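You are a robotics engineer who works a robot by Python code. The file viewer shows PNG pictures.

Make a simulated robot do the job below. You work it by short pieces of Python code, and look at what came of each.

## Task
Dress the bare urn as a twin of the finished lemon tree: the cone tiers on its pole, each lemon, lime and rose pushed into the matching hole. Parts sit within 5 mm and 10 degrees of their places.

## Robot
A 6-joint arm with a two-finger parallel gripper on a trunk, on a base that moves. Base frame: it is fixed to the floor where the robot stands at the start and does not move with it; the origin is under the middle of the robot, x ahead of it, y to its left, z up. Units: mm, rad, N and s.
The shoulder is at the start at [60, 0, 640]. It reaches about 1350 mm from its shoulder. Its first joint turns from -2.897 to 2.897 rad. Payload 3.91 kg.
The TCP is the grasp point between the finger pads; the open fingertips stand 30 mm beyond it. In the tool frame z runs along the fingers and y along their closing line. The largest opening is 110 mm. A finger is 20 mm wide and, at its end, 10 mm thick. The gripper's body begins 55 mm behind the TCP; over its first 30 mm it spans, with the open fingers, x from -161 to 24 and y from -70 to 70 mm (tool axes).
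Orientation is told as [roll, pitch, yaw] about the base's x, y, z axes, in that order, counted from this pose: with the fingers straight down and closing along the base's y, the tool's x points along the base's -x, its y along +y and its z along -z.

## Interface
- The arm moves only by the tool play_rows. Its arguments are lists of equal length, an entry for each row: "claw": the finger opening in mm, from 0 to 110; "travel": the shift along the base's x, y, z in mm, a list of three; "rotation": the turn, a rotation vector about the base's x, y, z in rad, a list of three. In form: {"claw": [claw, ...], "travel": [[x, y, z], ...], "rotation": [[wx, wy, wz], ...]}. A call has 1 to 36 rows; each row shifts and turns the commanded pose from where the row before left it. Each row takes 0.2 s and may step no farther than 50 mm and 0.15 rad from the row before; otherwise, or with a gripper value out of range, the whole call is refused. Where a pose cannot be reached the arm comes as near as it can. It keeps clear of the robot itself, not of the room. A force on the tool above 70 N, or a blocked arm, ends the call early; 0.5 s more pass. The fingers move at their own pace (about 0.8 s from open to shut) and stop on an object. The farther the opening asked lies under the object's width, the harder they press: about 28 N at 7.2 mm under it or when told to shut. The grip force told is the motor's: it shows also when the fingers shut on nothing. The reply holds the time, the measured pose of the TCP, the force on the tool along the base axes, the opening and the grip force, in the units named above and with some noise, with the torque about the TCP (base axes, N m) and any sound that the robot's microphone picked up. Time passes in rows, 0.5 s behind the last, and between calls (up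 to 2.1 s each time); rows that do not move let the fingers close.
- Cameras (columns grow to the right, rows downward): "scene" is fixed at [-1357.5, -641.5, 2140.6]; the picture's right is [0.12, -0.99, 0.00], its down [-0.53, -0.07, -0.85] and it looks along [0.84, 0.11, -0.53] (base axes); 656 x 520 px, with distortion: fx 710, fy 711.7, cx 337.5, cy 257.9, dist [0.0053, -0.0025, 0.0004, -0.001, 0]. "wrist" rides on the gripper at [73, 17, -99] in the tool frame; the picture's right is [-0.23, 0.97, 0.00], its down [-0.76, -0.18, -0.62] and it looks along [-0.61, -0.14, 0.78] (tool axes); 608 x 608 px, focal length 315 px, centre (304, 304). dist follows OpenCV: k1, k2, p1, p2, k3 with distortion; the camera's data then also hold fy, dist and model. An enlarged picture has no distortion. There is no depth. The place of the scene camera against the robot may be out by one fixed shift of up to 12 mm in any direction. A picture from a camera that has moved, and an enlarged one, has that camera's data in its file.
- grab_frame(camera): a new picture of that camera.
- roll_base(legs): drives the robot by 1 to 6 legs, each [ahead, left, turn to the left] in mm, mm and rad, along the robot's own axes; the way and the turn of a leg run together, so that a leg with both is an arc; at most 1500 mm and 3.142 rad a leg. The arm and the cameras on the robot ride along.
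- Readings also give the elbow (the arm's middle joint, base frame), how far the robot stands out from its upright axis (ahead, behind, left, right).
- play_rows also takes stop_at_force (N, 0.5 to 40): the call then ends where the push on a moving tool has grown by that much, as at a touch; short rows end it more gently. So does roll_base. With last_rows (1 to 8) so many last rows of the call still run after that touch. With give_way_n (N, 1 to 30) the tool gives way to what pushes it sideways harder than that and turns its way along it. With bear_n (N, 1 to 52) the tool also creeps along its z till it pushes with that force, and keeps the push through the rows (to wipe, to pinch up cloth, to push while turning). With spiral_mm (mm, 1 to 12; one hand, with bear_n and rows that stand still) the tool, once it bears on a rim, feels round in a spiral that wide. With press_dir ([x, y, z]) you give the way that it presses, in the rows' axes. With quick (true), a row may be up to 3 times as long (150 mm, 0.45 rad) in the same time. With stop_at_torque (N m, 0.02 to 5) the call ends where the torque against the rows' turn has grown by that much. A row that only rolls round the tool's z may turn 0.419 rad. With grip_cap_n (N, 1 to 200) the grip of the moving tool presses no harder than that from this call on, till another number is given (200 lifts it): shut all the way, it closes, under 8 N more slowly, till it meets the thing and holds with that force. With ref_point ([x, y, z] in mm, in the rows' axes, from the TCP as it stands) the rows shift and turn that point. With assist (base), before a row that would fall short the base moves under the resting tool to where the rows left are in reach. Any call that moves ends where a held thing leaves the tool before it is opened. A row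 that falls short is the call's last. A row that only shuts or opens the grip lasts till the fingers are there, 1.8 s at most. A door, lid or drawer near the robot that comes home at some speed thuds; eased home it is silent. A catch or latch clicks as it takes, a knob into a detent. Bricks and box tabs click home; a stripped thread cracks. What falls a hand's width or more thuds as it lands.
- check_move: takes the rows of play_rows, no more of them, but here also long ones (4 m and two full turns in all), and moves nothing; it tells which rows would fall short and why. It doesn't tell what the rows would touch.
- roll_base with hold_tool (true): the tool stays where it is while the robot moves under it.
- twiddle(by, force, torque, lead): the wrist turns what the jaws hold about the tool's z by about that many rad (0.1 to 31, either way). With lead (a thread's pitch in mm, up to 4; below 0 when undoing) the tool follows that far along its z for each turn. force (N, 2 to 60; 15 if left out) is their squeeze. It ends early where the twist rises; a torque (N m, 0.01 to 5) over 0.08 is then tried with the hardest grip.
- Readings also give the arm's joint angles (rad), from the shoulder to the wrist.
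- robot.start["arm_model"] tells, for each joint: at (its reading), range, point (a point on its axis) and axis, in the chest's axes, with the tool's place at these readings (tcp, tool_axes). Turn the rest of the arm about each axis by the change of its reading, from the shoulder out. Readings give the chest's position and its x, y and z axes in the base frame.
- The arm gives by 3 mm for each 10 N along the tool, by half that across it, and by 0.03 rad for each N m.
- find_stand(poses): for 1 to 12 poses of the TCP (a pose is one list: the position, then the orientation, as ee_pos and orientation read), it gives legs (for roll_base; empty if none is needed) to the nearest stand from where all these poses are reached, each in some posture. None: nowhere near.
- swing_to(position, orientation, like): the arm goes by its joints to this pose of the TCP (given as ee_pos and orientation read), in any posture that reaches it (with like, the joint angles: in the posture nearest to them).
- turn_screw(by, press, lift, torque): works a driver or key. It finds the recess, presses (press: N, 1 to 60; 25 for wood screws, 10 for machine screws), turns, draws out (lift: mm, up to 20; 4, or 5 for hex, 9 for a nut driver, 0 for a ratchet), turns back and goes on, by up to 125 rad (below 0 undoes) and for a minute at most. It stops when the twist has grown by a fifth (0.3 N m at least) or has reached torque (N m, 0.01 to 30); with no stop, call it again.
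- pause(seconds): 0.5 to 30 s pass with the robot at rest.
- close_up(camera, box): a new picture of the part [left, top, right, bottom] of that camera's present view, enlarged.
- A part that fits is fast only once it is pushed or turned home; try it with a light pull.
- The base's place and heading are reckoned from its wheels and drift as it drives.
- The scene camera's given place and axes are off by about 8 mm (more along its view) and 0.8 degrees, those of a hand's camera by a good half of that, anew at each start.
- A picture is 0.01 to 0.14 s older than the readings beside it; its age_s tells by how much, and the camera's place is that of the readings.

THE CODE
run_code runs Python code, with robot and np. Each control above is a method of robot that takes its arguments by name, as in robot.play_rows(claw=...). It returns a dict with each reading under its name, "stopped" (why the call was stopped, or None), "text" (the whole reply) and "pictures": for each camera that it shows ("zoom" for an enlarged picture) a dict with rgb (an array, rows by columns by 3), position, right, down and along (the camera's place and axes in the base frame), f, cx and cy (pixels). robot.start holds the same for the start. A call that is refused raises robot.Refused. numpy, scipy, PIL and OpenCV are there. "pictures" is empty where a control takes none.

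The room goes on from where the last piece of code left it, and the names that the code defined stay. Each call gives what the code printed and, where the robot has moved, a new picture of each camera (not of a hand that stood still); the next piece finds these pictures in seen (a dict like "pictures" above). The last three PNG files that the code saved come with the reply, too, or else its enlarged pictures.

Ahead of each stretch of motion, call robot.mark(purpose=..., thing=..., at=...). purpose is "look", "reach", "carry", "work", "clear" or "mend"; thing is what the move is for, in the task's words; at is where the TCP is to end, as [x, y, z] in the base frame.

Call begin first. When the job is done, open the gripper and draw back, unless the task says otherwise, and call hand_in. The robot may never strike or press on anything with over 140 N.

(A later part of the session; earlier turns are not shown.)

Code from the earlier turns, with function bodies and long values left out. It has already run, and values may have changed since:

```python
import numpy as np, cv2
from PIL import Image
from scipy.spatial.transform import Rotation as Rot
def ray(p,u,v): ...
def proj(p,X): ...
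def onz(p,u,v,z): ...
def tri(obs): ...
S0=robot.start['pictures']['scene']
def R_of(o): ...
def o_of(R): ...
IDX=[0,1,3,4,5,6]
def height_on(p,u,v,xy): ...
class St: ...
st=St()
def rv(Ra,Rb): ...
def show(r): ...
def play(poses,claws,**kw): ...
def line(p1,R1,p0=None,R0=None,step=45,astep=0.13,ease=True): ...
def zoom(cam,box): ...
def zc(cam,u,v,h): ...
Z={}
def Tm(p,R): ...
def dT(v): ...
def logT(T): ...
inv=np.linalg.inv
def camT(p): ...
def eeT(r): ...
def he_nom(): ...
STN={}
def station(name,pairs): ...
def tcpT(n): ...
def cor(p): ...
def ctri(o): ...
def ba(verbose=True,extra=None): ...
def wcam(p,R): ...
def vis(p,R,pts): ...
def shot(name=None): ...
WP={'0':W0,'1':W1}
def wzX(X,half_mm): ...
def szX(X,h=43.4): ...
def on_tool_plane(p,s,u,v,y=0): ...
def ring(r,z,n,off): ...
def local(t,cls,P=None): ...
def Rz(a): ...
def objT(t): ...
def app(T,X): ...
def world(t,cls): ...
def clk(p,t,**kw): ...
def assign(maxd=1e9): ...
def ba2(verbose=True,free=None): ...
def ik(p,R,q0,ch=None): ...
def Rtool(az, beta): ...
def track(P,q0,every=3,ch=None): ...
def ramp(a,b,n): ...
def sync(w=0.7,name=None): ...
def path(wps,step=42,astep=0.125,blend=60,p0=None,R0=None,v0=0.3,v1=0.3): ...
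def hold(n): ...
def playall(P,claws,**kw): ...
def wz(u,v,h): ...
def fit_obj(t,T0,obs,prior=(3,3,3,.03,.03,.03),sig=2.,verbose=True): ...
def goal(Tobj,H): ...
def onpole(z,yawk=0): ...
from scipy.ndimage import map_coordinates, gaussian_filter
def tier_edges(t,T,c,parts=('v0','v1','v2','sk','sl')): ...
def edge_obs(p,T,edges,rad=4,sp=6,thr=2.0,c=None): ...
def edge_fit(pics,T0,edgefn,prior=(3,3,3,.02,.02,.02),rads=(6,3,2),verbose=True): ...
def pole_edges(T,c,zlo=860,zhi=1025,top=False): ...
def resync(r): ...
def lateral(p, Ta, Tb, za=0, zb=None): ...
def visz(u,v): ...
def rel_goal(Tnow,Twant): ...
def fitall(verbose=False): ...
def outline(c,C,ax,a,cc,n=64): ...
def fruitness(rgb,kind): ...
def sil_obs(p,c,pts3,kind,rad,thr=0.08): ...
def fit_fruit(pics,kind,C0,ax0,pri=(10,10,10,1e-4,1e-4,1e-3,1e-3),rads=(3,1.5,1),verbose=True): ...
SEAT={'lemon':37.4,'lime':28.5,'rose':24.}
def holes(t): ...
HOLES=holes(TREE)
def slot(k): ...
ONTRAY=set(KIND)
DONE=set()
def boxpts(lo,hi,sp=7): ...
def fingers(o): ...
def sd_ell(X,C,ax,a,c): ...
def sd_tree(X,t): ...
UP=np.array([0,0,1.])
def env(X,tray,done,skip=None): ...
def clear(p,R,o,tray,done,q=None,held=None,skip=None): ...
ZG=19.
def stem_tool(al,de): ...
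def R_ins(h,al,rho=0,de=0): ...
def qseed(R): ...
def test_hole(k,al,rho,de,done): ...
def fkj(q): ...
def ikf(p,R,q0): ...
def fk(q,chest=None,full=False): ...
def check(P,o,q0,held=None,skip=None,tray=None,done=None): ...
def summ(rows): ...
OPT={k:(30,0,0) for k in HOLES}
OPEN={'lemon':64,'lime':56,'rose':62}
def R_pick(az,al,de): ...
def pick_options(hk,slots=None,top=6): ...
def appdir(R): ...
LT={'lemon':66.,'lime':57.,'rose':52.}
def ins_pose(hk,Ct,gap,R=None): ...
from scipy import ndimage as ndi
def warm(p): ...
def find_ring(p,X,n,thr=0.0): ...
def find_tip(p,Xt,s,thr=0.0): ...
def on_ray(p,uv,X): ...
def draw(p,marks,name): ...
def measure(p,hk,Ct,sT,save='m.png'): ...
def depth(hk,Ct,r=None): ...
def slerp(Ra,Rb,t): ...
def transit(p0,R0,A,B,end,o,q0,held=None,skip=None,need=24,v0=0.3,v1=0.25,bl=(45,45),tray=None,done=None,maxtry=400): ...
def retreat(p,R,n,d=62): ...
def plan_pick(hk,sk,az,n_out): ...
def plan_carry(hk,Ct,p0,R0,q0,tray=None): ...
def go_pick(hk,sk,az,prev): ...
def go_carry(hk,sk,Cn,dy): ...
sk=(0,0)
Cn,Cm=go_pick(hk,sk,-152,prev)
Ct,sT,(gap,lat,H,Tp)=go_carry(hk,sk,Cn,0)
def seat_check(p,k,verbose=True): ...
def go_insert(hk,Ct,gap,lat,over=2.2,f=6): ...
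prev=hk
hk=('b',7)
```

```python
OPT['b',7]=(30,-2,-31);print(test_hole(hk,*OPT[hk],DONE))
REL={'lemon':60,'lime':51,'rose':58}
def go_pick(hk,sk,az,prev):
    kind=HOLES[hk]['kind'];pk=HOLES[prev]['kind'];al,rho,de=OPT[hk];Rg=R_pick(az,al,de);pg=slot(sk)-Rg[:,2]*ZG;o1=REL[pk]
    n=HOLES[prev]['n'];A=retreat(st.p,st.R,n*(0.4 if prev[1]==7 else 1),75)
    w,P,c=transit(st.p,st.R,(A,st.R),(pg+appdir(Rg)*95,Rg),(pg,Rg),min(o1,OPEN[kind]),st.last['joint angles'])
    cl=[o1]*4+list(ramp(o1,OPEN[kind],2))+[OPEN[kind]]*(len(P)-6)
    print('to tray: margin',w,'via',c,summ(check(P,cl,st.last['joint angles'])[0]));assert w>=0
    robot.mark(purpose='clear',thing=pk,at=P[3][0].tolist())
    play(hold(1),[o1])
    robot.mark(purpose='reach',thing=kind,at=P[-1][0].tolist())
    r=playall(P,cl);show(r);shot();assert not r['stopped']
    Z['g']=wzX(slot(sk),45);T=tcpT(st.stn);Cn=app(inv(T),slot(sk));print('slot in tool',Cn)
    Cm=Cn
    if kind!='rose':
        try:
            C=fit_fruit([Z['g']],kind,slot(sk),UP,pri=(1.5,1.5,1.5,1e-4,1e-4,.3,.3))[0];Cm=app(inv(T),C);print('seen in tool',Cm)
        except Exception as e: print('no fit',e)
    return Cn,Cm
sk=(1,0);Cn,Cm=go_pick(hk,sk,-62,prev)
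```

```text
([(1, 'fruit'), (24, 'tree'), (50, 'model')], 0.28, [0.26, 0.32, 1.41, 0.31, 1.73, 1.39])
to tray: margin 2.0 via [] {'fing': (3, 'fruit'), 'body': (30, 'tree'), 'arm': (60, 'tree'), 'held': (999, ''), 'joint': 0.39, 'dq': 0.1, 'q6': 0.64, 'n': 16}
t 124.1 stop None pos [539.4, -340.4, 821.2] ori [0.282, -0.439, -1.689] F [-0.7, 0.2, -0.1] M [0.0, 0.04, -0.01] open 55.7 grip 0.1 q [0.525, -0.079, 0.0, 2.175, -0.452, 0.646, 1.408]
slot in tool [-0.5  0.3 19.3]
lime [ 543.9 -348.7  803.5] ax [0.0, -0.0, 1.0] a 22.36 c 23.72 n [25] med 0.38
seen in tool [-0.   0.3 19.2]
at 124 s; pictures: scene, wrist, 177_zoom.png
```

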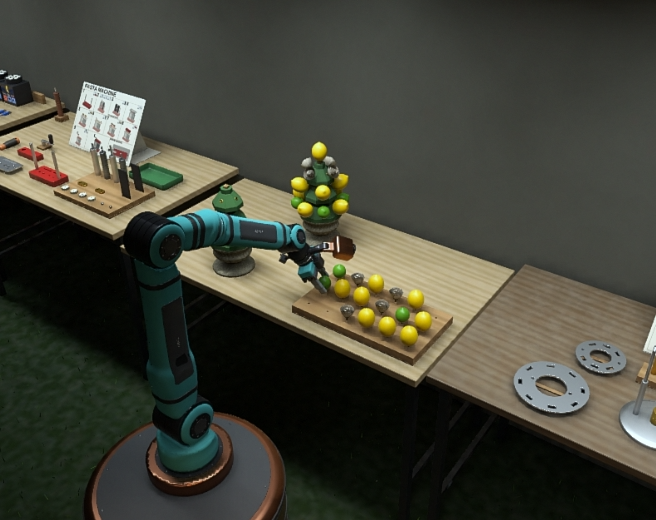

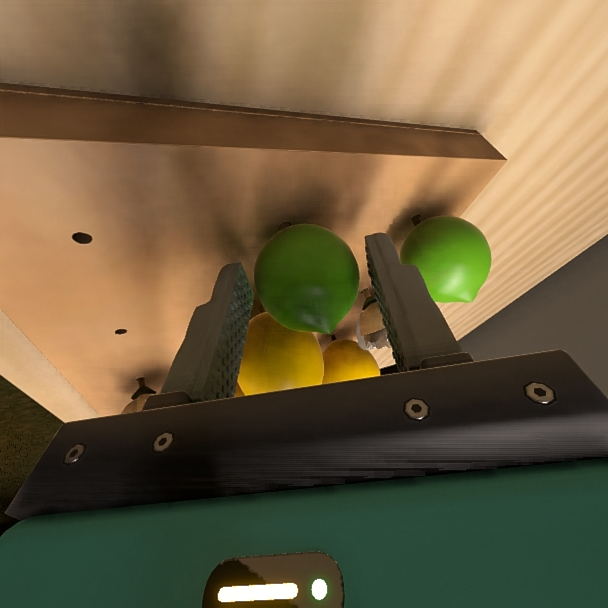

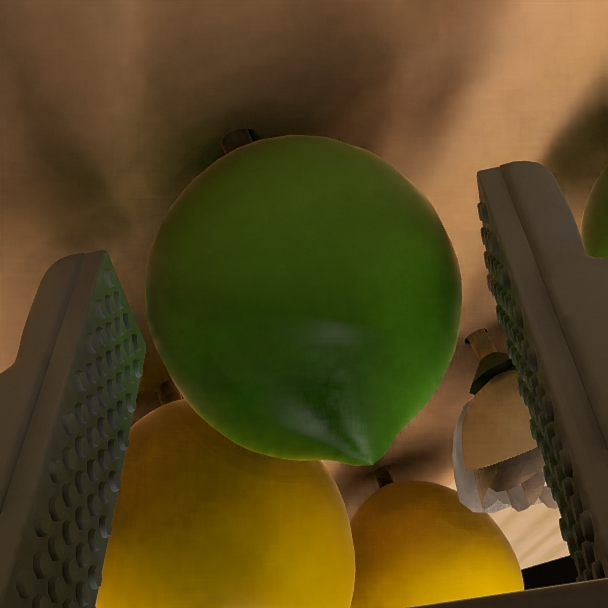

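```python
Ct,sT,(gap,lat,H,Tp)=go_carry(hk,sk,Cn,0)
Z['s']=szX(HOLES[hk]['p']+[0,-80,40],60)
Image.fromarray(Z['s']['rgb']).save('s.png')
```

```text
to tree: margin 18.0 via [] {'fing': (18, 'tray'), 'body': (28, 'model'), 'arm': (51, 'model'), 'held': (-15, 'tray'), 'joint': 0.28, 'dq': 0.14, 'q6': 0.65, 'n': 14}
t 125.5 stop None pos [539.6, -339.9, 821.7] ori [0.278, -0.436, -1.688] F [-0.5, -0.3, -1.0] M [0.02, 0.0, 0.0] open 41.3 grip 27.5 q [0.525, -0.077, 0.0, 2.171, -0.45, 0.653, 1.407]
t 127.6 stop stopped in row 9: the held thing left the tool; the commanded pose is now the measured one pos [609.8, -276.1, 960.0] ori [0.104, -0.195, -1.644] F [-0.3, -0.8, -1.2] M [0.03, -0.01, 0.0] open 0.1 grip 20.5 q [0.415, -0.019, 0.0, 1.805, -0.159, 1.194, 1.265]
Traceback (most recent call last):
  File "code63", line 2, in <module>
    Ct,sT,(gap,lat,H,Tp)=go_carry(hk,sk,Cn,0)
                         ~~~~~~~~^^^^^^^^^^^^
  File "code58", line 23, in go_carry
    r=playall(P,0);show(r);ONTRAY.discard(sk);shot();assert not r['stopped']
                                                            ^^^^^^^^^^^^^^^^
AssertionError
at 128 s; pictures: scene, wrist
```

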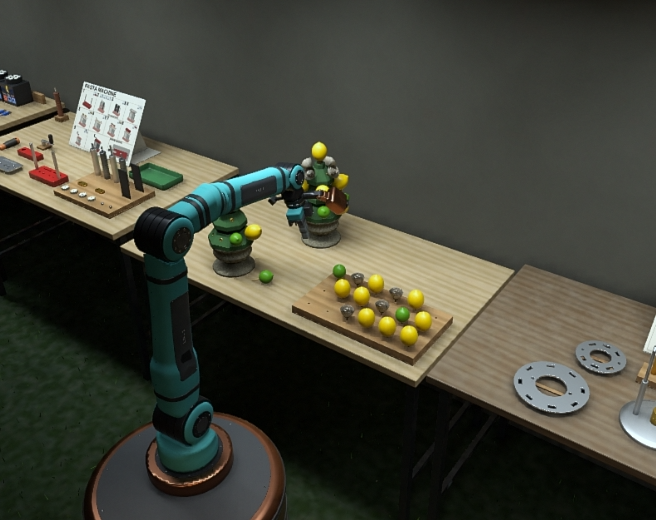

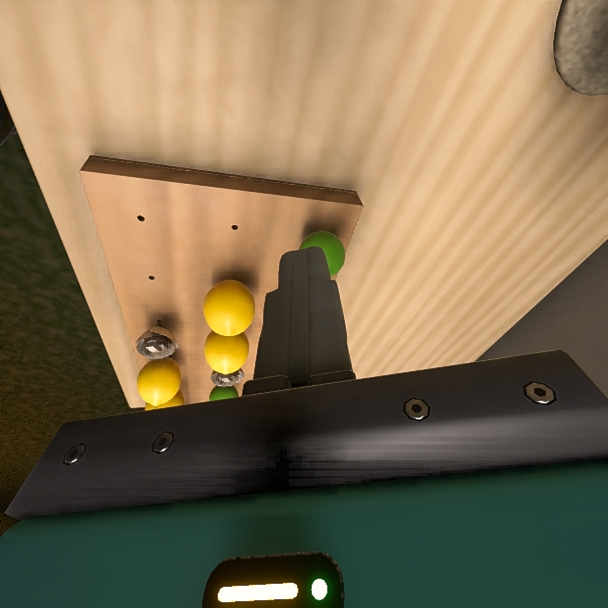

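```python
print(st.last['text'])
g=robot.grab_frame(camera='scene')['pictures']['scene'];Image.fromarray(g['rgb']).save('s0.png')
Z['s_drop']=zc('scene',262,268,43.4);Image.fromarray(Z['s_drop']['rgb']).save('s1.png')
print(onz(cor(S0),266,276.5,762))
```

```text
t: 127.6
ee_pos: [609.8, -276.1, 960.0]
orientation: [0.104, -0.195, -1.644]
ft_force: [-0.3, -0.8, -1.2]
moment: [0.03, -0.01, 0.0]
opening: 0.1
finger_force: 20.5
joint angles: [0.415, -0.019, 0.0, 1.805, -0.159, 1.194, 1.265]
elbow: [92.7, -13.6, 1237.3]
joints allow a turn about the tool's z of: [1.745, -4.189]
robot x, y, heading: [-0.3, 0.2, 0.006]
stands out: [663.0, 305.0, 305.0, 420.0]
chest position: [60.1, 0.4, 639.5]
chest axes: [[1.0, 0.0001, -0.0018], [-0.0001, 1.0, 0.0007], [0.0018, -0.0007, 1.0]]
stopped in row 9: the held thing left the tool; the commanded pose is now the measured one
[ 616.7 -135.8  762. ]
at 128 s; pictures: s0.png, s1.png
```

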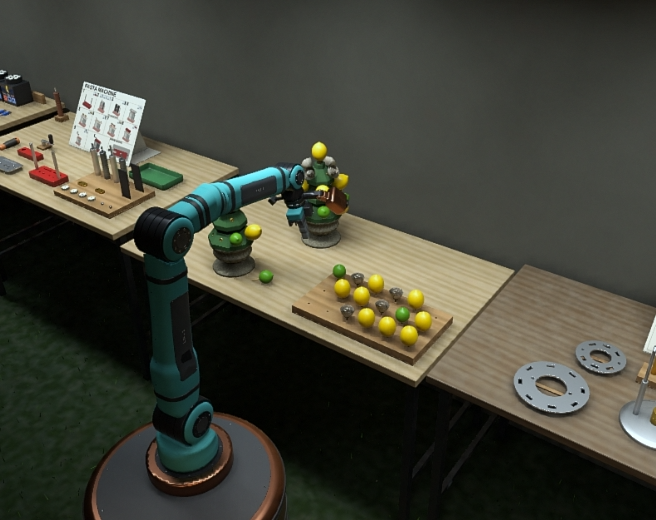

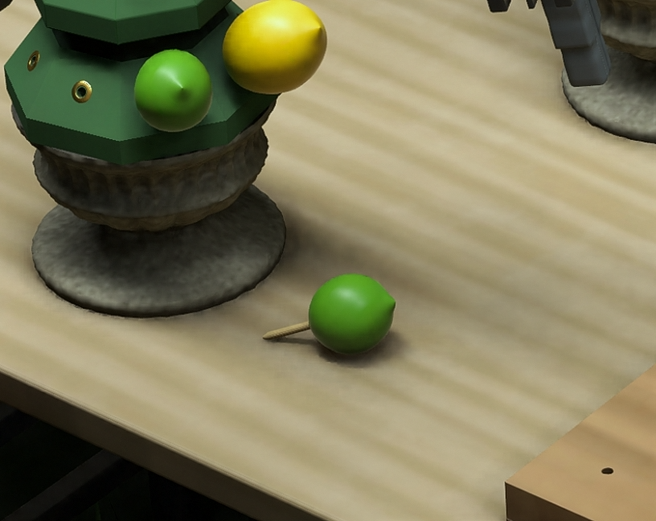

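```python
p=Z['s_drop'];c=cor(p)
tipw=onz(c,263.5,337,741.5);Cw=onz(c,351,314,762.3);print(tipw,Cw,np.linalg.norm(tipw-Cw))
sw=(tipw-Cw)/np.linalg.norm(tipw-Cw)
Cw=fit_fruit([p],'lime',Cw,-sw,pri=(5,5,.01,.001,.001,.2,.2))[0];sw=(tipw-Cw)/np.linalg.norm(tipw-Cw)
print(Cw,np.linalg.norm(tipw-Cw),'az',np.degrees(np.arctan2(sw[1],sw[0])),'down',np.degrees(np.arcsin(-sw[2])),'nip pred',proj(c,Cw-sw*27),'seen 395,303')
for k in DONE: seat_check(p,k)
for k,uv in {('b',4):(81.5,91),('b',3):(33,60.5)}.items(): print(k,proj(c,HOLES[k]['p']),uv)
def R_lying(sw,al,de,ro):
    az=np.degrees(np.arctan2(sw[1],sw[0]));ang=np.degrees(np.arccos(-sw[2]))
    R=Rtool(az+180,-(ang-al))@Rz(-np.radians(de));return Rot.from_rotvec(sw*np.radians(ro)).as_matrix()@R
for zg in (14,):
  for al,de,ro in [(42,0,0),(38,0,0),(35,0,0),(38,0,20),(38,0,-20),(35,-30,0),(35,-30,25),(35,-30,-25),(33,-32,-40),(33,-32,40),(30,-30,-30),(30,-30,30)]:
    R=R_lying(sw,al,de,ro);assert np.allclose(R@stem_tool(al,de),sw,atol=1e-6);pp=Cw-R[:,2]*zg
    rows,q=check([(pp,R),(pp-R[:,2]*50,R)],54,qseed(R));print(zg,al,de,ro,summ(rows))
```

```text
[613.9 -83.1 741.5] [ 613.3 -136.2  762.3] 57.00968719922821
lime [ 614.1 -135.6  762.3] ax [-0.01, -0.931, 0.365] a 22.71 c 24.34 n [62] med 0.42
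[ 614.1 -135.6  762.3] 56.43313838654802 az 90.28816498063813 down 21.627986700768393 nip pred [392.2 301.6] seen 395,303
('b', 5) seat off: along -0.3 lateral [0.5 0.6 1. ]
('b', 6) seat off: along -0.3 lateral [-0.6 -0.2 -0.5]
('b', 4) [82.8 93.3] (81.5, 91)
('b', 3) [34.3 62.2] (33, 60.5)
14 42 0 0 {'fing': (4, 'table'), 'body': (-2, 'fruit'), 'arm': (48, 'fruit'), 'held': (999, ''), 'joint': 0.53, 'dq': 0.73, 'q6': 1.21, 'n': 2}
14 38 0 0 {'fing': (3, 'table'), 'body': (-4, 'tray'), 'arm': (56, 'fruit'), 'held': (999, ''), 'joint': 0.54, 'dq': 0.73, 'q6': 1.25, 'n': 2}
14 35 0 0 {'fing': (3, 'table'), 'body': (-8, 'tray'), 'arm': (62, 'fruit'), 'held': (999, ''), 'joint': 0.54, 'dq': 0.73, 'q6': 1.28, 'n': 2}
14 38 0 20 {'fing': (-7, 'table'), 'body': (-4, 'fruit'), 'arm': (49, 'fruit'), 'held': (999, ''), 'joint': 0.48, 'dq': 0.65, 'q6': 1.44, 'n': 2}
14 38 0 -20 {'fing': (-7, 'table'), 'body': (-1, 'table'), 'arm': (73, 'fruit'), 'held': (999, ''), 'joint': 0.45, 'dq': 0.81, 'q6': 1.1, 'n': 2}
14 35 -30 0 {'fing': (-6, 'table'), 'body': (-10, 'tray'), 'arm': (62, 'fruit'), 'held': (999, ''), 'joint': 0.54, 'dq': 0.76, 'q6': 1.28, 'n': 2}
14 35 -30 25 {'fing': (-14, 'table'), 'body': (-2, 'tray'), 'arm': (56, 'fruit'), 'held': (999, ''), 'joint': 0.42, 'dq': 0.64, 'q6': 1.5, 'n': 2}
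14 35 -30 -25 {'fing': (0, 'table'), 'body': (-21, 'table'), 'arm': (82, 'fruit'), 'held': (999, ''), 'joint': 0.44, 'dq': 0.84, 'q6': 1.13, 'n': 2}
14 33 -32 -40 {'fing': (-6, 'table'), 'body': (-42, 'table'), 'arm': (72, 'table'), 'held': (999, ''), 'joint': 0.4, 'dq': 0.92, 'q6': 1.12, 'n': 2}
14 33 -32 40 {'fing': (-16, 'table'), 'body': (19, 'tray'), 'arm': (52, 'model'), 'held': (999, ''), 'joint': 0.29, 'dq': 0.6, 'q6': 1.63, 'n': 2}
14 30 -30 -30 {'fing': (-1, 'table'), 'body': (-39, 'table'), 'arm': (75, 'table'), 'held': (999, ''), 'joint': 0.44, 'dq': 0.87, 'q6': 1.19, 'n': 2}
14 30 -30 30 {'fing': (-16, 'table'), 'body': (-5, 'tray'), 'arm': (68, 'fruit'), 'held': (999, ''), 'joint': 0.37, 'dq': 0.68, 'q6': 1.56, 'n': 2}
at 128 s; pictures: none, as the robot has not moved
```

```python
def prism(poly,hw,sp=10):
    out=[]
    for a,b in zip(poly,poly[1:]+poly[:1]):
        a,b=np.array(a,float),np.array(b,float)
        for t in np.linspace(0,1,max(2,int(np.linalg.norm(b-a)/sp)+1),endpoint=False):
            x,z=a+(b-a)*t;out+=[(x,y,z) for y in np.linspace(-hw,hw,7)]
    return np.array(out)
BOXP=[(-122,-62),(-150,-68),(-166,-84),(-158,-112),(-132,-142),(-98,-122)]
BODY=np.vstack([boxpts((-24,-64,-72),(24,64,-55),10),boxpts((-33,-60,-106),(33,60,-72),12),boxpts((-46,-24,-100),(-24,24,-63),11),boxpts((64,2,-132),(98,33,-96),9),boxpts((35,5,-140),(70,28,-120),12),prism(BOXP,34),boxpts((-100,-15,-146),(-40,15,-118),15)])
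def overlay_hand(p,stn,o,name):
    im=np.ascontiguousarray(p['rgb'].copy());uv=proj(cor(p),app(tcpT(stn),np.vstack([BODY,fingers(o)])))
    hull=uv
    for u,v in uv: 
        if 0<=u<im.shape[1] and 0<=v<im.shape[0]: im[int(v),int(u)]=(255,0,0)
    Image.fromarray(im).save(name)
overlay_hand(Z['s8'],'8',38,'o1.png');overlay_hand(Z['s_grip2'],'2',110,'o2.png');overlay_hand(Z['s'],[k for k in STN if abs(STN[k]['T'][0,3]-590)<3][-1],39,'o3.png')
res=[]
for al in range(34,54,2):
  for de in range(-30,31,10):
    for ro in range(-30,31,5):
        R=R_lying(sw,al,de,ro)
        if abs(R[2,1])>0.12: continue
        pp=Cw-R[:,2]*15;cl=[clear(pp-R[:,2]*d+[0,0,0],R,53,ONTRAY,DONE) for d in (0,30,60)]
        res.append((min(c[1] for c in cl),min(c[0] for c in cl),al,de,ro))
res.sort(key=lambda x:-min(x[0][0],x[1][0]*6+2))
for x in res[:14]: print(x)
```

```text
((17, 'fruit'), (3, 'table'), 46, 20, 5)
((16, 'fruit'), (3, 'table'), 46, 30, 10)
((15, 'fruit'), (3, 'table'), 48, 10, 0)
((19, 'tray'), (2, 'table'), 42, 20, 5)
((23, 'fruit'), (2, 'table'), 42, 30, 10)
((14, 'tray'), (2, 'table'), 44, 10, 0)
((18, 'fruit'), (2, 'table'), 44, 20, 5)
((20, 'fruit'), (2, 'table'), 44, 30, 10)
((15, 'fruit'), (2, 'table'), 46, 10, 0)
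((14, 'fruit'), (3, 'table'), 48, 20, 5)
((13, 'fruit'), (4, 'table'), 40, 30, 15)
((13, 'fruit'), (2, 'table'), 46, 0, -5)
((13, 'fruit'), (2, 'table'), 48, 0, -5)
((13, 'fruit'), (2, 'table'), 50, 0, -5)
at 128 s; pictures: o1.png, o2.png, o3.png
```

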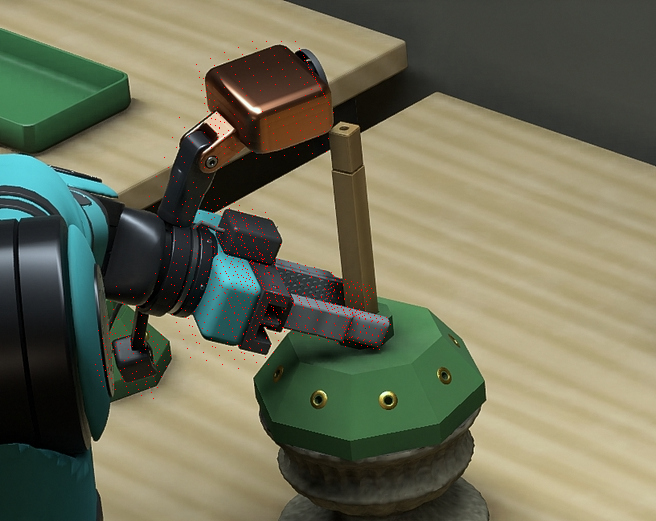

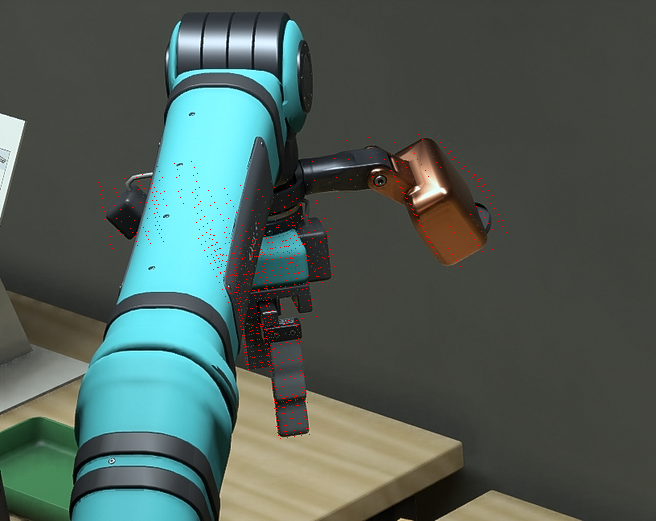

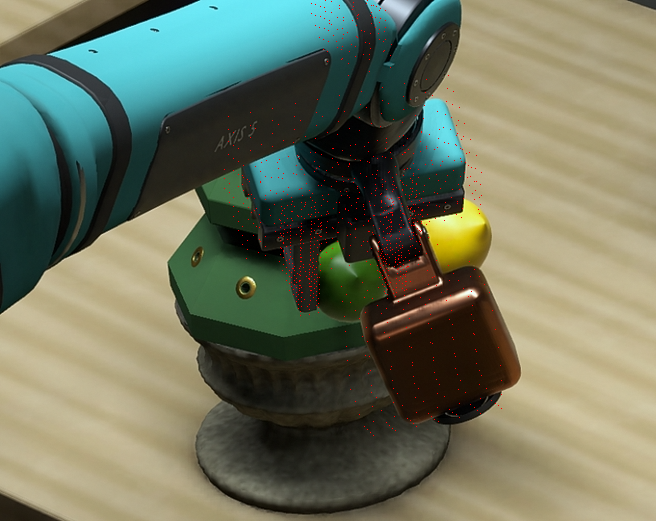

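```python
_b=prism(BOXP,38);_b[:,1]+=5
BODY=np.vstack([boxpts((-24,-64,-72),(24,64,-55),10),boxpts((-33,-60,-106),(33,60,-72),12),boxpts((-46,-24,-100),(-24,24,-63),11),boxpts((64,2,-132),(98,33,-96),9),boxpts((35,5,-140),(70,28,-120),12),_b,boxpts((-100,-15,-146),(-40,20,-118),15)])
def test_hole(k,al,rho,de,done,zg=None):
    zg=ZG if zg is None else zg
    h=HOLES[k];R=R_ins(h,al,rho,de);p0=h['p']+h['n']*SEAT[h['kind']]-R[:,2]*zg;o=REL[h['kind']];out=[];q=qseed(R);mj=9
    for p in (p0,p0+h['n']*45,p0+h['n']*30-R[:,2]*35):
        q,m=ikf(p,R,q);mj=min(mj,m);out.append(clear(p,R,o,ONTRAY,done,q,skip=k))
    return [min(x[g] for x in out) for g in range(3)],round(float(mj),2),np.round(q[IDX],2).tolist()
for al,de,ro in [(46,0,-5),(45,0,-3),(44,10,0),(42,20,5),(45,10,0)]:
    R=R_lying(sw,al,de,ro);pp=Cw-R[:,2]*15;cl=[clear(pp-R[:,2]*d,R,53,ONTRAY,DONE) for d in (0,30,60)];print('table',al,de,ro,min(c[0] for c in cl),min(c[1] for c in cl))
    for k in [('b',3),('b',1),('b',7)]:
        o=[(rho,*test_hole(k,al,rho,de,DONE,15)) for rho in range(-50,51,10)]
        o.sort(key=lambda x:-min(x[1][0][0]*4,x[1][1][0],x[1][2][0],x[2]*200))
        for x in o[:2]: print('   ',k,x)
```

```text
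table 46 0 -5 (2, 'table') (13, 'fruit')
    ('b', 3) (-20, [(8, 'tree'), (9, 'tree'), (23, 'tree')], 0.61, [-0.21, -0.11, 1.91, -0.12, 1.06, -1.58])
    ('b', 3) (-30, [(7, 'tree'), (6, 'tree'), (30, 'tree')], 0.55, [-0.2, -0.16, 1.97, -0.13, 0.92, -1.46])
    ('b', 1) (-20, [(8, 'tree'), (9, 'tree'), (23, 'tree')], 0.48, [-0.17, 0.29, 1.44, -0.29, 1.52, -0.07])
    ('b', 1) (-30, [(7, 'tree'), (6, 'tree'), (30, 'tree')], 0.49, [-0.21, 0.29, 1.46, -0.41, 1.52, 0.11])
    ('b', 7) (50, [(1, 'tree'), (0, 'model'), (40, 'fruit')], 0.73, [0.37, 0.11, 1.75, 0.72, 1.22, -0.1])
    ('b', 7) (40, [(5, 'tree'), (-1, 'model'), (39, 'tree')], 0.76, [0.33, 0.11, 1.71, 0.57, 1.23, 0.13])
table 45 0 -3 (3, 'table') (7, 'fruit')
    ('b', 3) (-20, [(8, 'tree'), (10, 'tree'), (25, 'tree')], 0.61, [-0.21, -0.11, 1.91, -0.14, 1.06, -1.57])
    ('b', 3) (-30, [(7, 'tree'), (7, 'tree'), (32, 'tree')], 0.55, [-0.21, -0.16, 1.97, -0.15, 0.92, -1.43])
    ('b', 1) (-20, [(8, 'tree'), (10, 'tree'), (25, 'tree')], 0.47, [-0.17, 0.29, 1.43, -0.29, 1.54, -0.07])
    ('b', 1) (-30, [(7, 'tree'), (7, 'tree'), (32, 'tree')], 0.47, [-0.21, 0.29, 1.45, -0.41, 1.54, 0.1])
    ('b', 7) (50, [(1, 'tree'), (-1, 'model'), (41, 'fruit')], 0.74, [0.37, 0.11, 1.74, 0.71, 1.24, -0.1])
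    ('b', 7) (40, [(5, 'tree'), (-2, 'model'), (40, 'tree')], 0.76, [0.33, 0.12, 1.7, 0.58, 1.24, 0.12])
table 44 10 0 (2, 'table') (14, 'tray')
    ('b', 3) (-40, [(4, 'tree'), (16, 'tree'), (42, 'tree')], 0.5, [-0.23, -0.2, 2.04, -0.23, 0.79, -1.42])
    ('b', 3) (-30, [(5, 'tree'), (16, 'tree'), (33, 'tree')], 0.55, [-0.22, -0.16, 1.97, -0.18, 0.92, -1.58])
    ('b', 1) (-40, [(4, 'tree'), (16, 'tree'), (42, 'tree')], 0.43, [-0.24, 0.31, 1.45, -0.52, 1.58, 0.1])
    ('b', 1) (-30, [(5, 'tree'), (16, 'tree'), (33, 'tree')], 0.45, [-0.21, 0.3, 1.44, -0.41, 1.56, -0.07])
    ('b', 7) (30, [(3, 'tree'), (-4, 'model'), (33, 'tree')], 0.71, [0.3, 0.14, 1.65, 0.45, 1.3, 0.16])
    ('b', 7) (20, [(6, 'tree'), (-5, 'model'), (27, 'tree')], 0.65, [0.26, 0.16, 1.6, 0.33, 1.36, 0.35])
table 42 20 5 (2, 'table') (19, 'tray')
    ('b', 3) (-40, [(2, 'tree'), (26, 'tree'), (44, 'tree')], 0.5, [-0.25, -0.2, 2.03, -0.29, 0.8, -1.54])
    ('b', 3) (-30, [(2, 'tree'), (12, 'tree'), (36, 'tree')], 0.55, [-0.24, -0.16, 1.97, -0.23, 0.93, -1.71])
    ('b', 1) (-40, [(2, 'tree'), (26, 'tree'), (44, 'tree')], 0.4, [-0.24, 0.32, 1.43, -0.52, 1.61, -0.08])
    ('b', 1) (-30, [(2, 'tree'), (12, 'tree'), (36, 'tree')], 0.41, [-0.21, 0.32, 1.42, -0.41, 1.6, -0.25])
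    ('b', 7) (10, [(3, 'tree'), (-8, 'model'), (27, 'tree')], 0.54, [0.23, 0.2, 1.54, 0.26, 1.47, 0.35])
    ('b', 7) (20, [(2, 'tree'), (-9, 'model'), (30, 'tree')], 0.61, [0.27, 0.17, 1.59, 0.35, 1.39, 0.17])
table 45 10 0 (2, 'table') (16, 'fruit')
    ('b', 3) (-30, [(5, 'tree'), (15, 'tree'), (32, 'tree')], 0.55, [-0.21, -0.16, 1.97, -0.15, 0.92, -1.61])
    ('b', 3) (-40, [(4, 'tree'), (14, 'tree'), (40, 'tree')], 0.5, [-0.22, -0.2, 2.04, -0.2, 0.78, -1.45])
    ('b', 1) (-30, [(5, 'tree'), (15, 'tree'), (32, 'tree')], 0.47, [-0.21, 0.29, 1.45, -0.41, 1.54, -0.07])
    ('b', 1) (-40, [(4, 'tree'), (14, 'tree'), (40, 'tree')], 0.45, [-0.24, 0.3, 1.46, -0.53, 1.56, 0.1])
    ('b', 7) (20, [(6, 'tree'), (-3, 'model'), (25, 'tree')], 0.66, [0.26, 0.16, 1.61, 0.32, 1.34, 0.36])
    ('b', 7) (30, [(3, 'tree'), (-3, 'model'), (32, 'tree')], 0.73, [0.29, 0.13, 1.66, 0.44, 1.28, 0.16])
at 128 s; pictures: none, as the robot has not moved
```

```python
sync(0.5)
Rg=R_lying(sw,45,10,0);pg=Cw-Rg[:,2]*15;pre=pg-Rg[:,2]*55
P=path([(pre-Rg[:,2]*50,Rg,40),(pre,Rg)],step=32)
cl=np.minimum(56,ramp(0,56*len(P)/4,len(P)))
print(summ(check(P,cl,st.last['joint angles'])[0]));s=summ(check(P,cl,st.last['joint angles'])[0]);assert s['body'][0]>12 and s['arm'][0]>20 and s['fing'][0]>15
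robot.mark(purpose='mend',thing='fallen lime',at=pg.tolist())
r=playall(P,cl);show(r);shot()
Z['d1']=wzX(Cw+sw*15,55);Z['d1s']=szX(Cw+[0,0,40])
print(proj(cor(Z['d1']),np.array([Cw,tipw,Cw-sw*27])))
```

```text
actual-commanded [0.6 0.1 0.5] [ 0.7  1.  -0.7]
{'fing': (52, 'table'), 'body': (27, 'trayfruit'), 'arm': (61, 'fruit'), 'held': (999, ''), 'joint': 0.61, 'dq': 0.1, 'q6': 1.2, 'n': 9}
t 129.9 stop None pos [615.0, -163.7, 826.7] ori [0.076, 0.404, -1.375] F [-0.8, 0.5, -0.1] M [-0.01, -0.01, -0.03] open 56.3 grip 0.0 q [0.415, 0.086, 0.0, 1.963, 0.389, 1.286, 0.827]
[[307.5 383.9]
 [294.6  90.8]
 [314.1 531.9]]
at 130 s; pictures: scene, wrist, 187_zoom.png, 188_zoom.png
```

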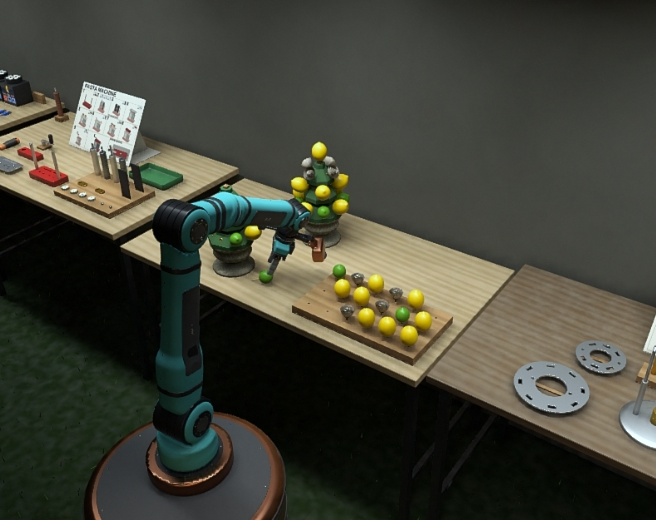

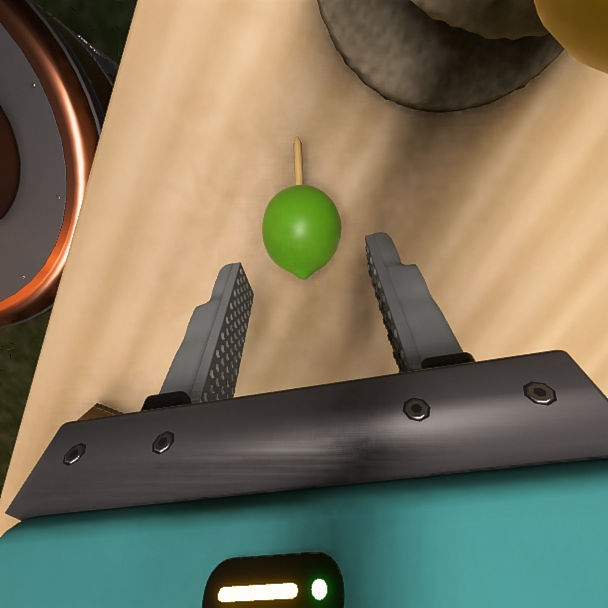

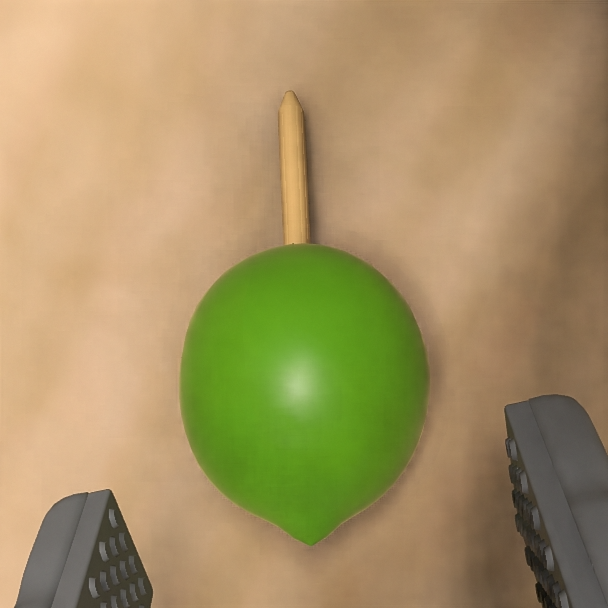

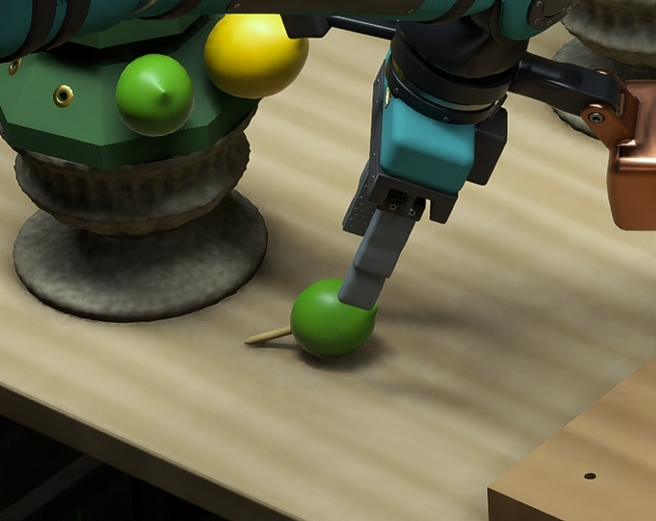

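```python
tipw,e=ctri([(Z['d1'],290,90.5),(Z['s_drop'],263,337)]);nipw,e2=ctri([(Z['d1'],311,545),(Z['s_drop'],395.5,303)]);print(tipw,e,nipw,e2,np.linalg.norm(tipw-nipw))
sw=(tipw-nipw)/np.linalg.norm(tipw-nipw)
Cf=fit_fruit([Z['d1'],Z['s_drop']],'lime',Cw,-sw,pri=(3,3,3,.001,.001,.5,.5));Cw=Cf[0];print(Cw,np.linalg.norm(Cw-tipw),np.linalg.norm(Cw-nipw),'az',np.degrees(np.arctan2(sw[1],sw[0])),'down',np.degrees(np.arcsin(-sw[2])))
sync(0.7)
Rg=R_lying(sw,45,10,2);pg=Cw-Rg[:,2]*15
P=path([(pg,Rg)],step=12,v0=0.5,v1=0.25);print(summ(check(P,54,st.last['joint angles'])[0]))
```

```text
[613.  -83.1 742.1] [0.0, 0.0] [ 613.6 -162.9  772. ] [0.2, 0.2] 85.20966842907524
lime [ 613.3 -136.1  763. ] ax [0.006, -0.936, 0.351] a 22.31 c 24.57 n [53, 64] med 0.71
[ 613.3 -136.1  763. ] 57.041706808625946 28.195852310159367 az 90.37192217071465 down 20.53682809892197
actual-commanded [ 1.4 -0.4 -0.7] [ 2.8 -0.6 -0.2]
{'fing': (4, 'table'), 'body': (12, 'fruit'), 'arm': (43, 'fruit'), 'held': (999, ''), 'joint': 0.54, 'dq': 0.01, 'q6': 1.22, 'n': 7}
at 130 s; pictures: none, as the robot has not moved
```

```python
r=play(P,[54]*len(P),stop_at_force=5);show(r);assert not r['stopped']
shot();sg=st.stn;Z['d2']=wz(300,240,120);Tg=tcpT(sg);print('centre in tool',app(inv(Tg),Cw))
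r=play(hold(1),[0],grip_cap_n=10);show(r)
P=path([(st.p-st.R[:,2]*55+[0,-8,0],st.R)],step=18,v0=0.25,v1=0.5)
r=play(P,[0]*len(P));show(r);shot();Z['d3']=wz(300,240,120);Z['d3s']=szX(st.p)
```

```text
t 132.6 stop None pos [615.7, -142.7, 776.4] ori [0.044, 0.424, -1.404] F [-0.2, -0.6, -0.5] M [-0.01, -0.02, 0.01] open 54.1 grip 0.1 q [0.387, 0.119, 0.0, 2.026, 0.408, 1.216, 0.838]
centre in tool [ 0.8 -1.5 14.4]
t 134.2 stop None pos [614.5, -142.2, 775.7] ori [0.05, 0.421, -1.402] F [-0.3, 0.3, 0.9] M [0.04, 0.04, -0.01] open 41.6 grip 8.2 q [0.387, 0.115, 0.0, 2.028, 0.408, 1.211, 0.836]
t 135.9 stop None pos [615.4, -173.2, 826.2] ori [0.047, 0.423, -1.4] F [-0.6, 0.7, -0.1] M [0.01, -0.01, 0.01] open 41.6 grip 7.9 q [0.431, 0.101, 0.0, 1.946, 0.387, 1.319, 0.84]
at 136 s; pictures: scene, wrist, 192_zoom.png, 196_zoom.png, 197_zoom.png
```

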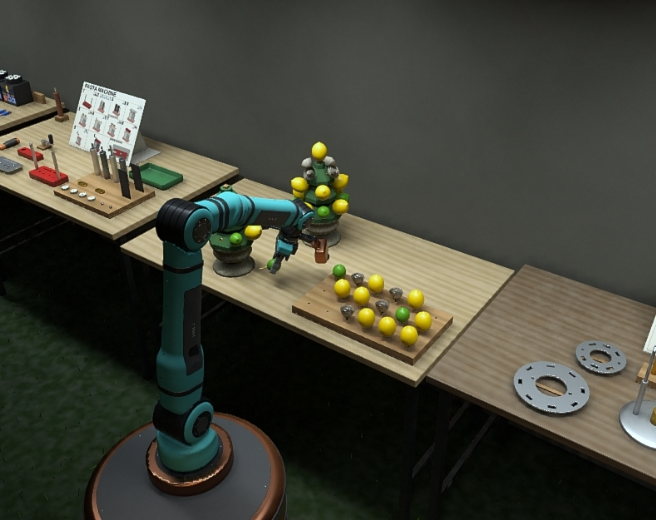

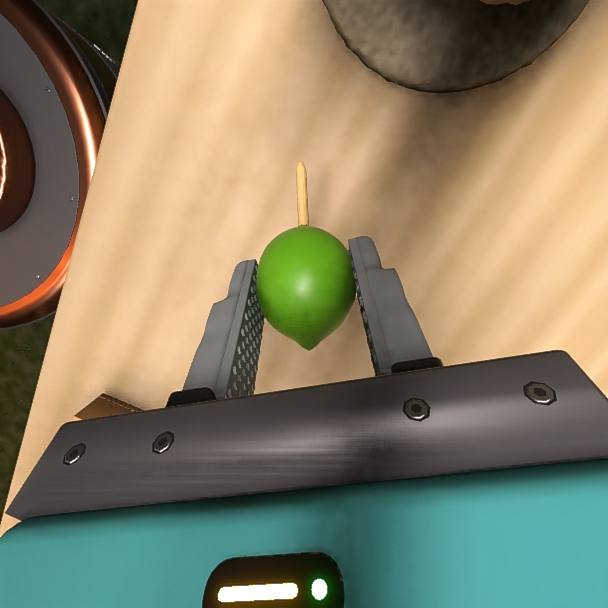

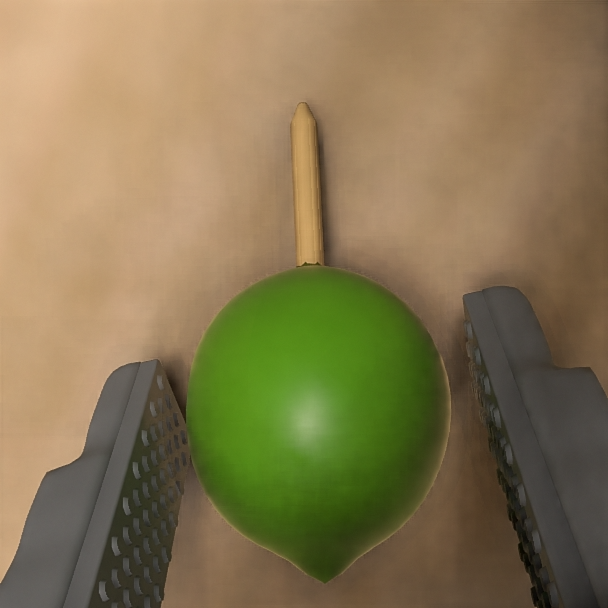

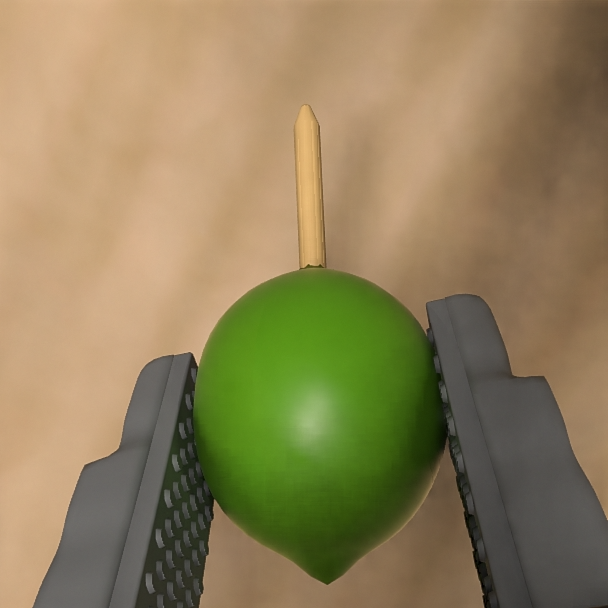

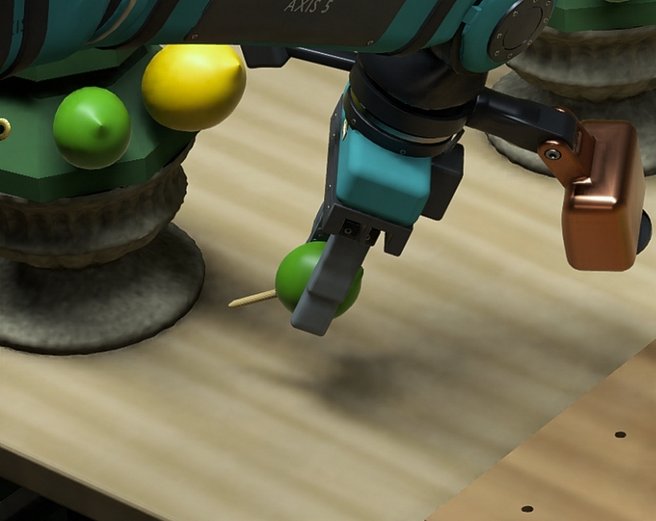

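```python
Ti=inv(tcpT(st.stn))
tp,e=ctri([(Z['d3'],305.5,104),(Z['d3s'],228,305)]);np_,e2=ctri([(Z['d3'],329,584.5),(Z['d3s'],363,272)]);tpT,npT=app(Ti,tp),app(Ti,np_)
print(tpT,e,npT,e2,np.linalg.norm(tp-np_),'before grip',app(inv(Tg),tipw),app(inv(Tg),nipw))
tpT=0.5*tpT+0.5*(app(inv(Tg),tipw)+[0,0.7,0]);npT=0.5*npT+0.5*(app(inv(Tg),nipw)+[0,1.2,0])
sT=(tpT-npT)/np.linalg.norm(tpT-npT);Ct=tpT-sT*LT['lime']
al=np.degrees(np.arccos(sT[2]));de=np.degrees(np.arctan2(sT[1],sT[0]));print(Ct,al,de)
hk=('b',1);h=HOLES[hk]
for rho in (-20,-25,-30,-35): print(rho,test_hole(hk,al,rho,de,DONE,13))
OPT[hk]=(al,-28,de)
pi_,Ri=ins_pose(hk,Ct,9);B=pi_+h['n']*45-Ri[:,2]*25
w,P,c=transit(st.p,st.R,(st.p+[-15,-55,100],st.R),(B,Ri),(pi_,Ri),44,st.last['joint angles'],held=(Ct,sT,'lime'),bl=(60,40),v0=0.3)
print(w,c,summ(check(P,44,st.last['joint angles'],held=(Ct,sT,'lime'))[0]))
```

```text
[40.   6.9 55.6] [0.5, 0.5] [-20.   -3.5  -3.8] [0.6, 0.6] 85.01878649281336 before grip [39.9  5.2 55.4] [-19.6  -4.9  -4.7]
[-1.5 -0.5 14.1] 45.38368070440314 9.545580760412061
-20 ([(4, 'tree'), (-1, 'tree'), (23, 'tree')], 0.48, [-0.17, 0.29, 1.43, -0.29, 1.53, -0.23])
-25 ([(4, 'tree'), (7, 'tree'), (26, 'tree')], 0.48, [-0.19, 0.29, 1.44, -0.35, 1.53, -0.15])
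-30 ([(3, 'tree'), (13, 'tree'), (30, 'tree')], 0.48, [-0.21, 0.29, 1.45, -0.41, 1.53, -0.06])
-35 ([(3, 'tree'), (13, 'tree'), (34, 'tree')], 0.47, [-0.22, 0.29, 1.46, -0.47, 1.53, 0.02])
0.514611880870028 [array([ 570.,  100., 1170.])] {'fing': (25, 'tree'), 'body': (22, 'trayfruit'), 'arm': (65, 'tree'), 'held': (3, 'tree'), 'joint': 0.11, 'dq': 0.1, 'q6': 1.35, 'n': 23}
at 136 s; pictures: none, as the robot has not moved
```

```python
OPT[hk]=(al,-31,de)
pi_,Ri=ins_pose(hk,Ct,9);B=pi_+h['n']*45-Ri[:,2]*25
w,P,c=transit(st.p,st.R,(st.p+[-15,-55,100],st.R),(B,Ri),(pi_,Ri),44,st.last['joint angles'],held=(Ct,sT,'lime'),bl=(60,40),v0=0.3)
print(w,c,summ(check(P,44,st.last['joint angles'],held=(Ct,sT,'lime'))[0]));assert w>=0
robot.mark(purpose='carry',thing='lime',at=(pi_-h['n']*40).tolist())
r=playall(P,0);show(r);shot();assert not r['stopped']
Z['f']=wz(300,215,160);Z['t']=wzX(h['p']+h['n']*8,20)
try: gap,lat,H,Tp=measure(Z['t'],hk,Ct,sT)
except Exception as e: print('measure failed',e)
```

```text
1.5975330920192015 [array([ 570.,  100., 1170.])] {'fing': (26, 'tree'), 'body': (22, 'trayfruit'), 'arm': (67, 'tree'), 'held': (3, 'tree'), 'joint': 0.11, 'dq': 0.1, 'q6': 1.35, 'n': 23}
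t 141.6 stop None pos [804.5, 59.5, 933.2] ori [-0.416, 0.154, 0.267] F [-0.2, 0.6, -0.5] M [0.01, -0.02, 0.02] open 41.6 grip 8.4 q [-0.195, 0.293, 0.0, 1.491, -0.428, 1.484, -0.038]
ring [298.5 210.3] 48 rad 6.46 hole shift [0.5 0.1 0.1] | tip [280.7 377.5] tip shift (tool) [-3.  -2.3 -1. ] | gap 11.0 lateral [ 2.7 -2.7 -1.7] axis err 0.2 deg
at 142 s; pictures: scene, wrist, m.png
```

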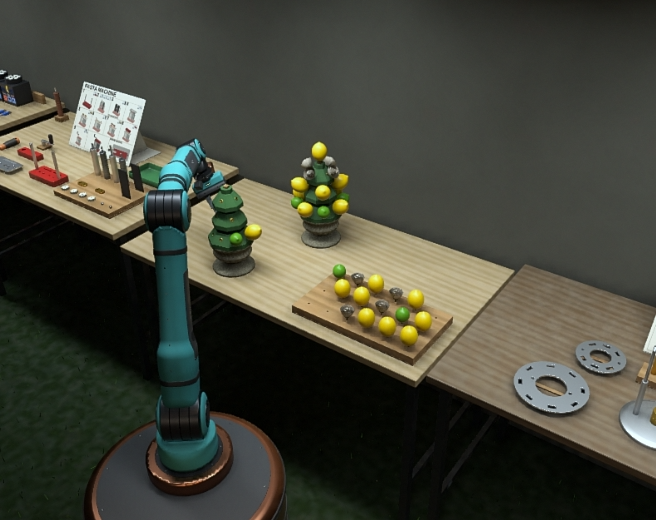

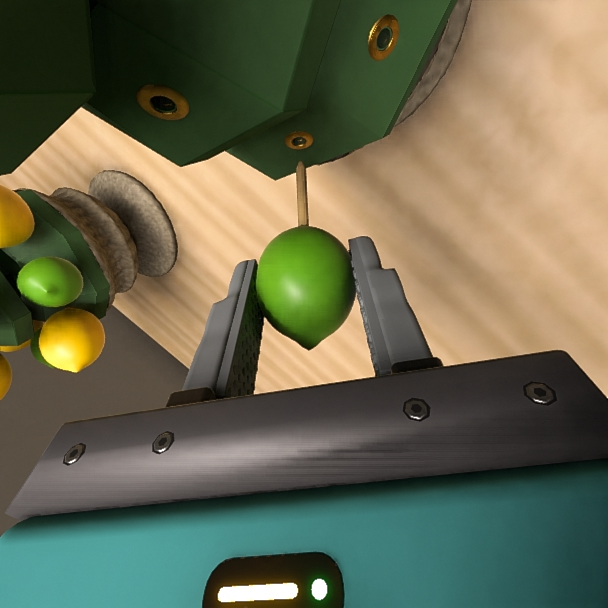

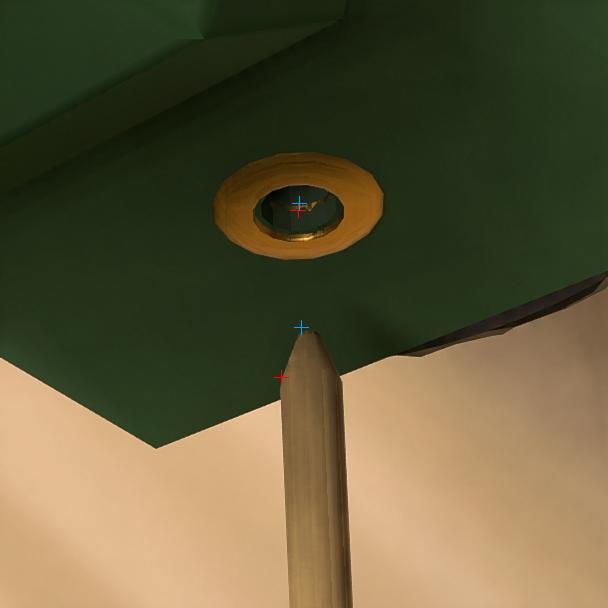

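```python
def find_tip(p,Xt,s):
    c=cor(p);a,b=proj(c,np.array([Xt,Xt-s*10]));d=(a-b)/np.linalg.norm(a-b);n=np.array([-d[1],d[0]]);mm=(Xt-c['position'])@c['along']/c['f']
    ts=np.arange(-np.linalg.norm(a-b),4/mm,0.5);os_=np.arange(-5/mm,5/mm,0.5);q=a+ts[:,None,None]*d+os_[None,:,None]*n
    m=map_coordinates(warm(p),[q[...,1],q[...,0]],order=1,mode='nearest')>0.0
    lab,N=ndi.label(m);ids=[i for i in np.unique(lab[0]) if i>0];m=np.isin(lab,ids)
    i=np.where(m.any(1))[0].max();k=int(1.2/mm*2);o=np.mean([os_[m[j]].mean() for j in range(max(0,i-k),i-2)])
    return a+ts[i]*d+o*n
gap,lat,H,Tp=measure(Z['t'],hk,Ct,sT)
```

```text
ring [298.5 210.3] 48 rad 6.46 hole shift [0.5 0.1 0.1] | tip [307.6 329.9] tip shift (tool) [-0.3  0.4 -0.1] | gap 8.3 lateral [ 1.4 -0.3 -1.6] axis err 0.2 deg
at 142 s; pictures: m.png
```

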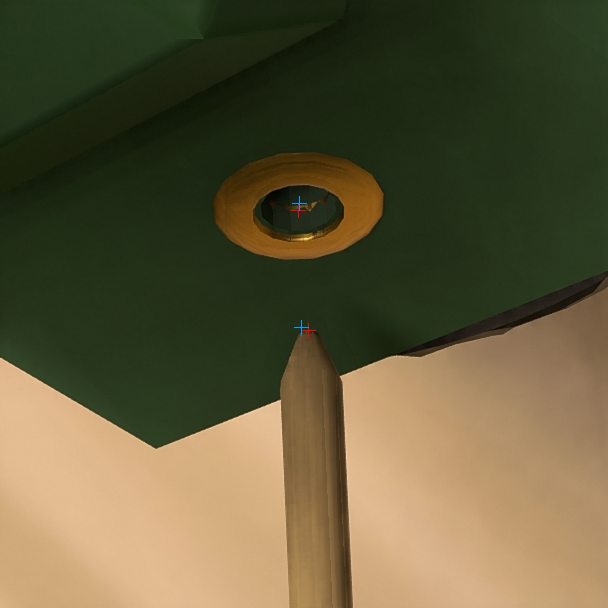

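```python
print('actual-cmd',tcpT(st.stn)[:3,3]-st.p)
r=go_insert(hk,Ct,gap,lat*0.8,f=5)
Z['f2']=wz(300,215,160)
```

```text
actual-cmd [ 1.2 -1.3 -1.7]
t 145.2 stop stopped in row 14: the force on the tool changed by as much as was asked; the commanded pose now lies on the row's line, as far along as the tool got pos [775.0, 46.2, 913.1] ori [-0.418, 0.154, 0.267] F [0.1, -1.5, 0.7] M [0.0, 0.03, 0.02] open 41.5 grip 8.1 q [-0.185, 0.246, 0.0, 1.595, -0.433, 1.428, -0.024]
centre from hole 29.5 (seat 28.0) push -0.1 side [ 0.2 -1.5  0.8]
actual-commanded [ 0.5 -0.1  0.4] [-1.1 -0.1 -0. ]
at 145 s; pictures: scene, wrist, 206_zoom.png
```

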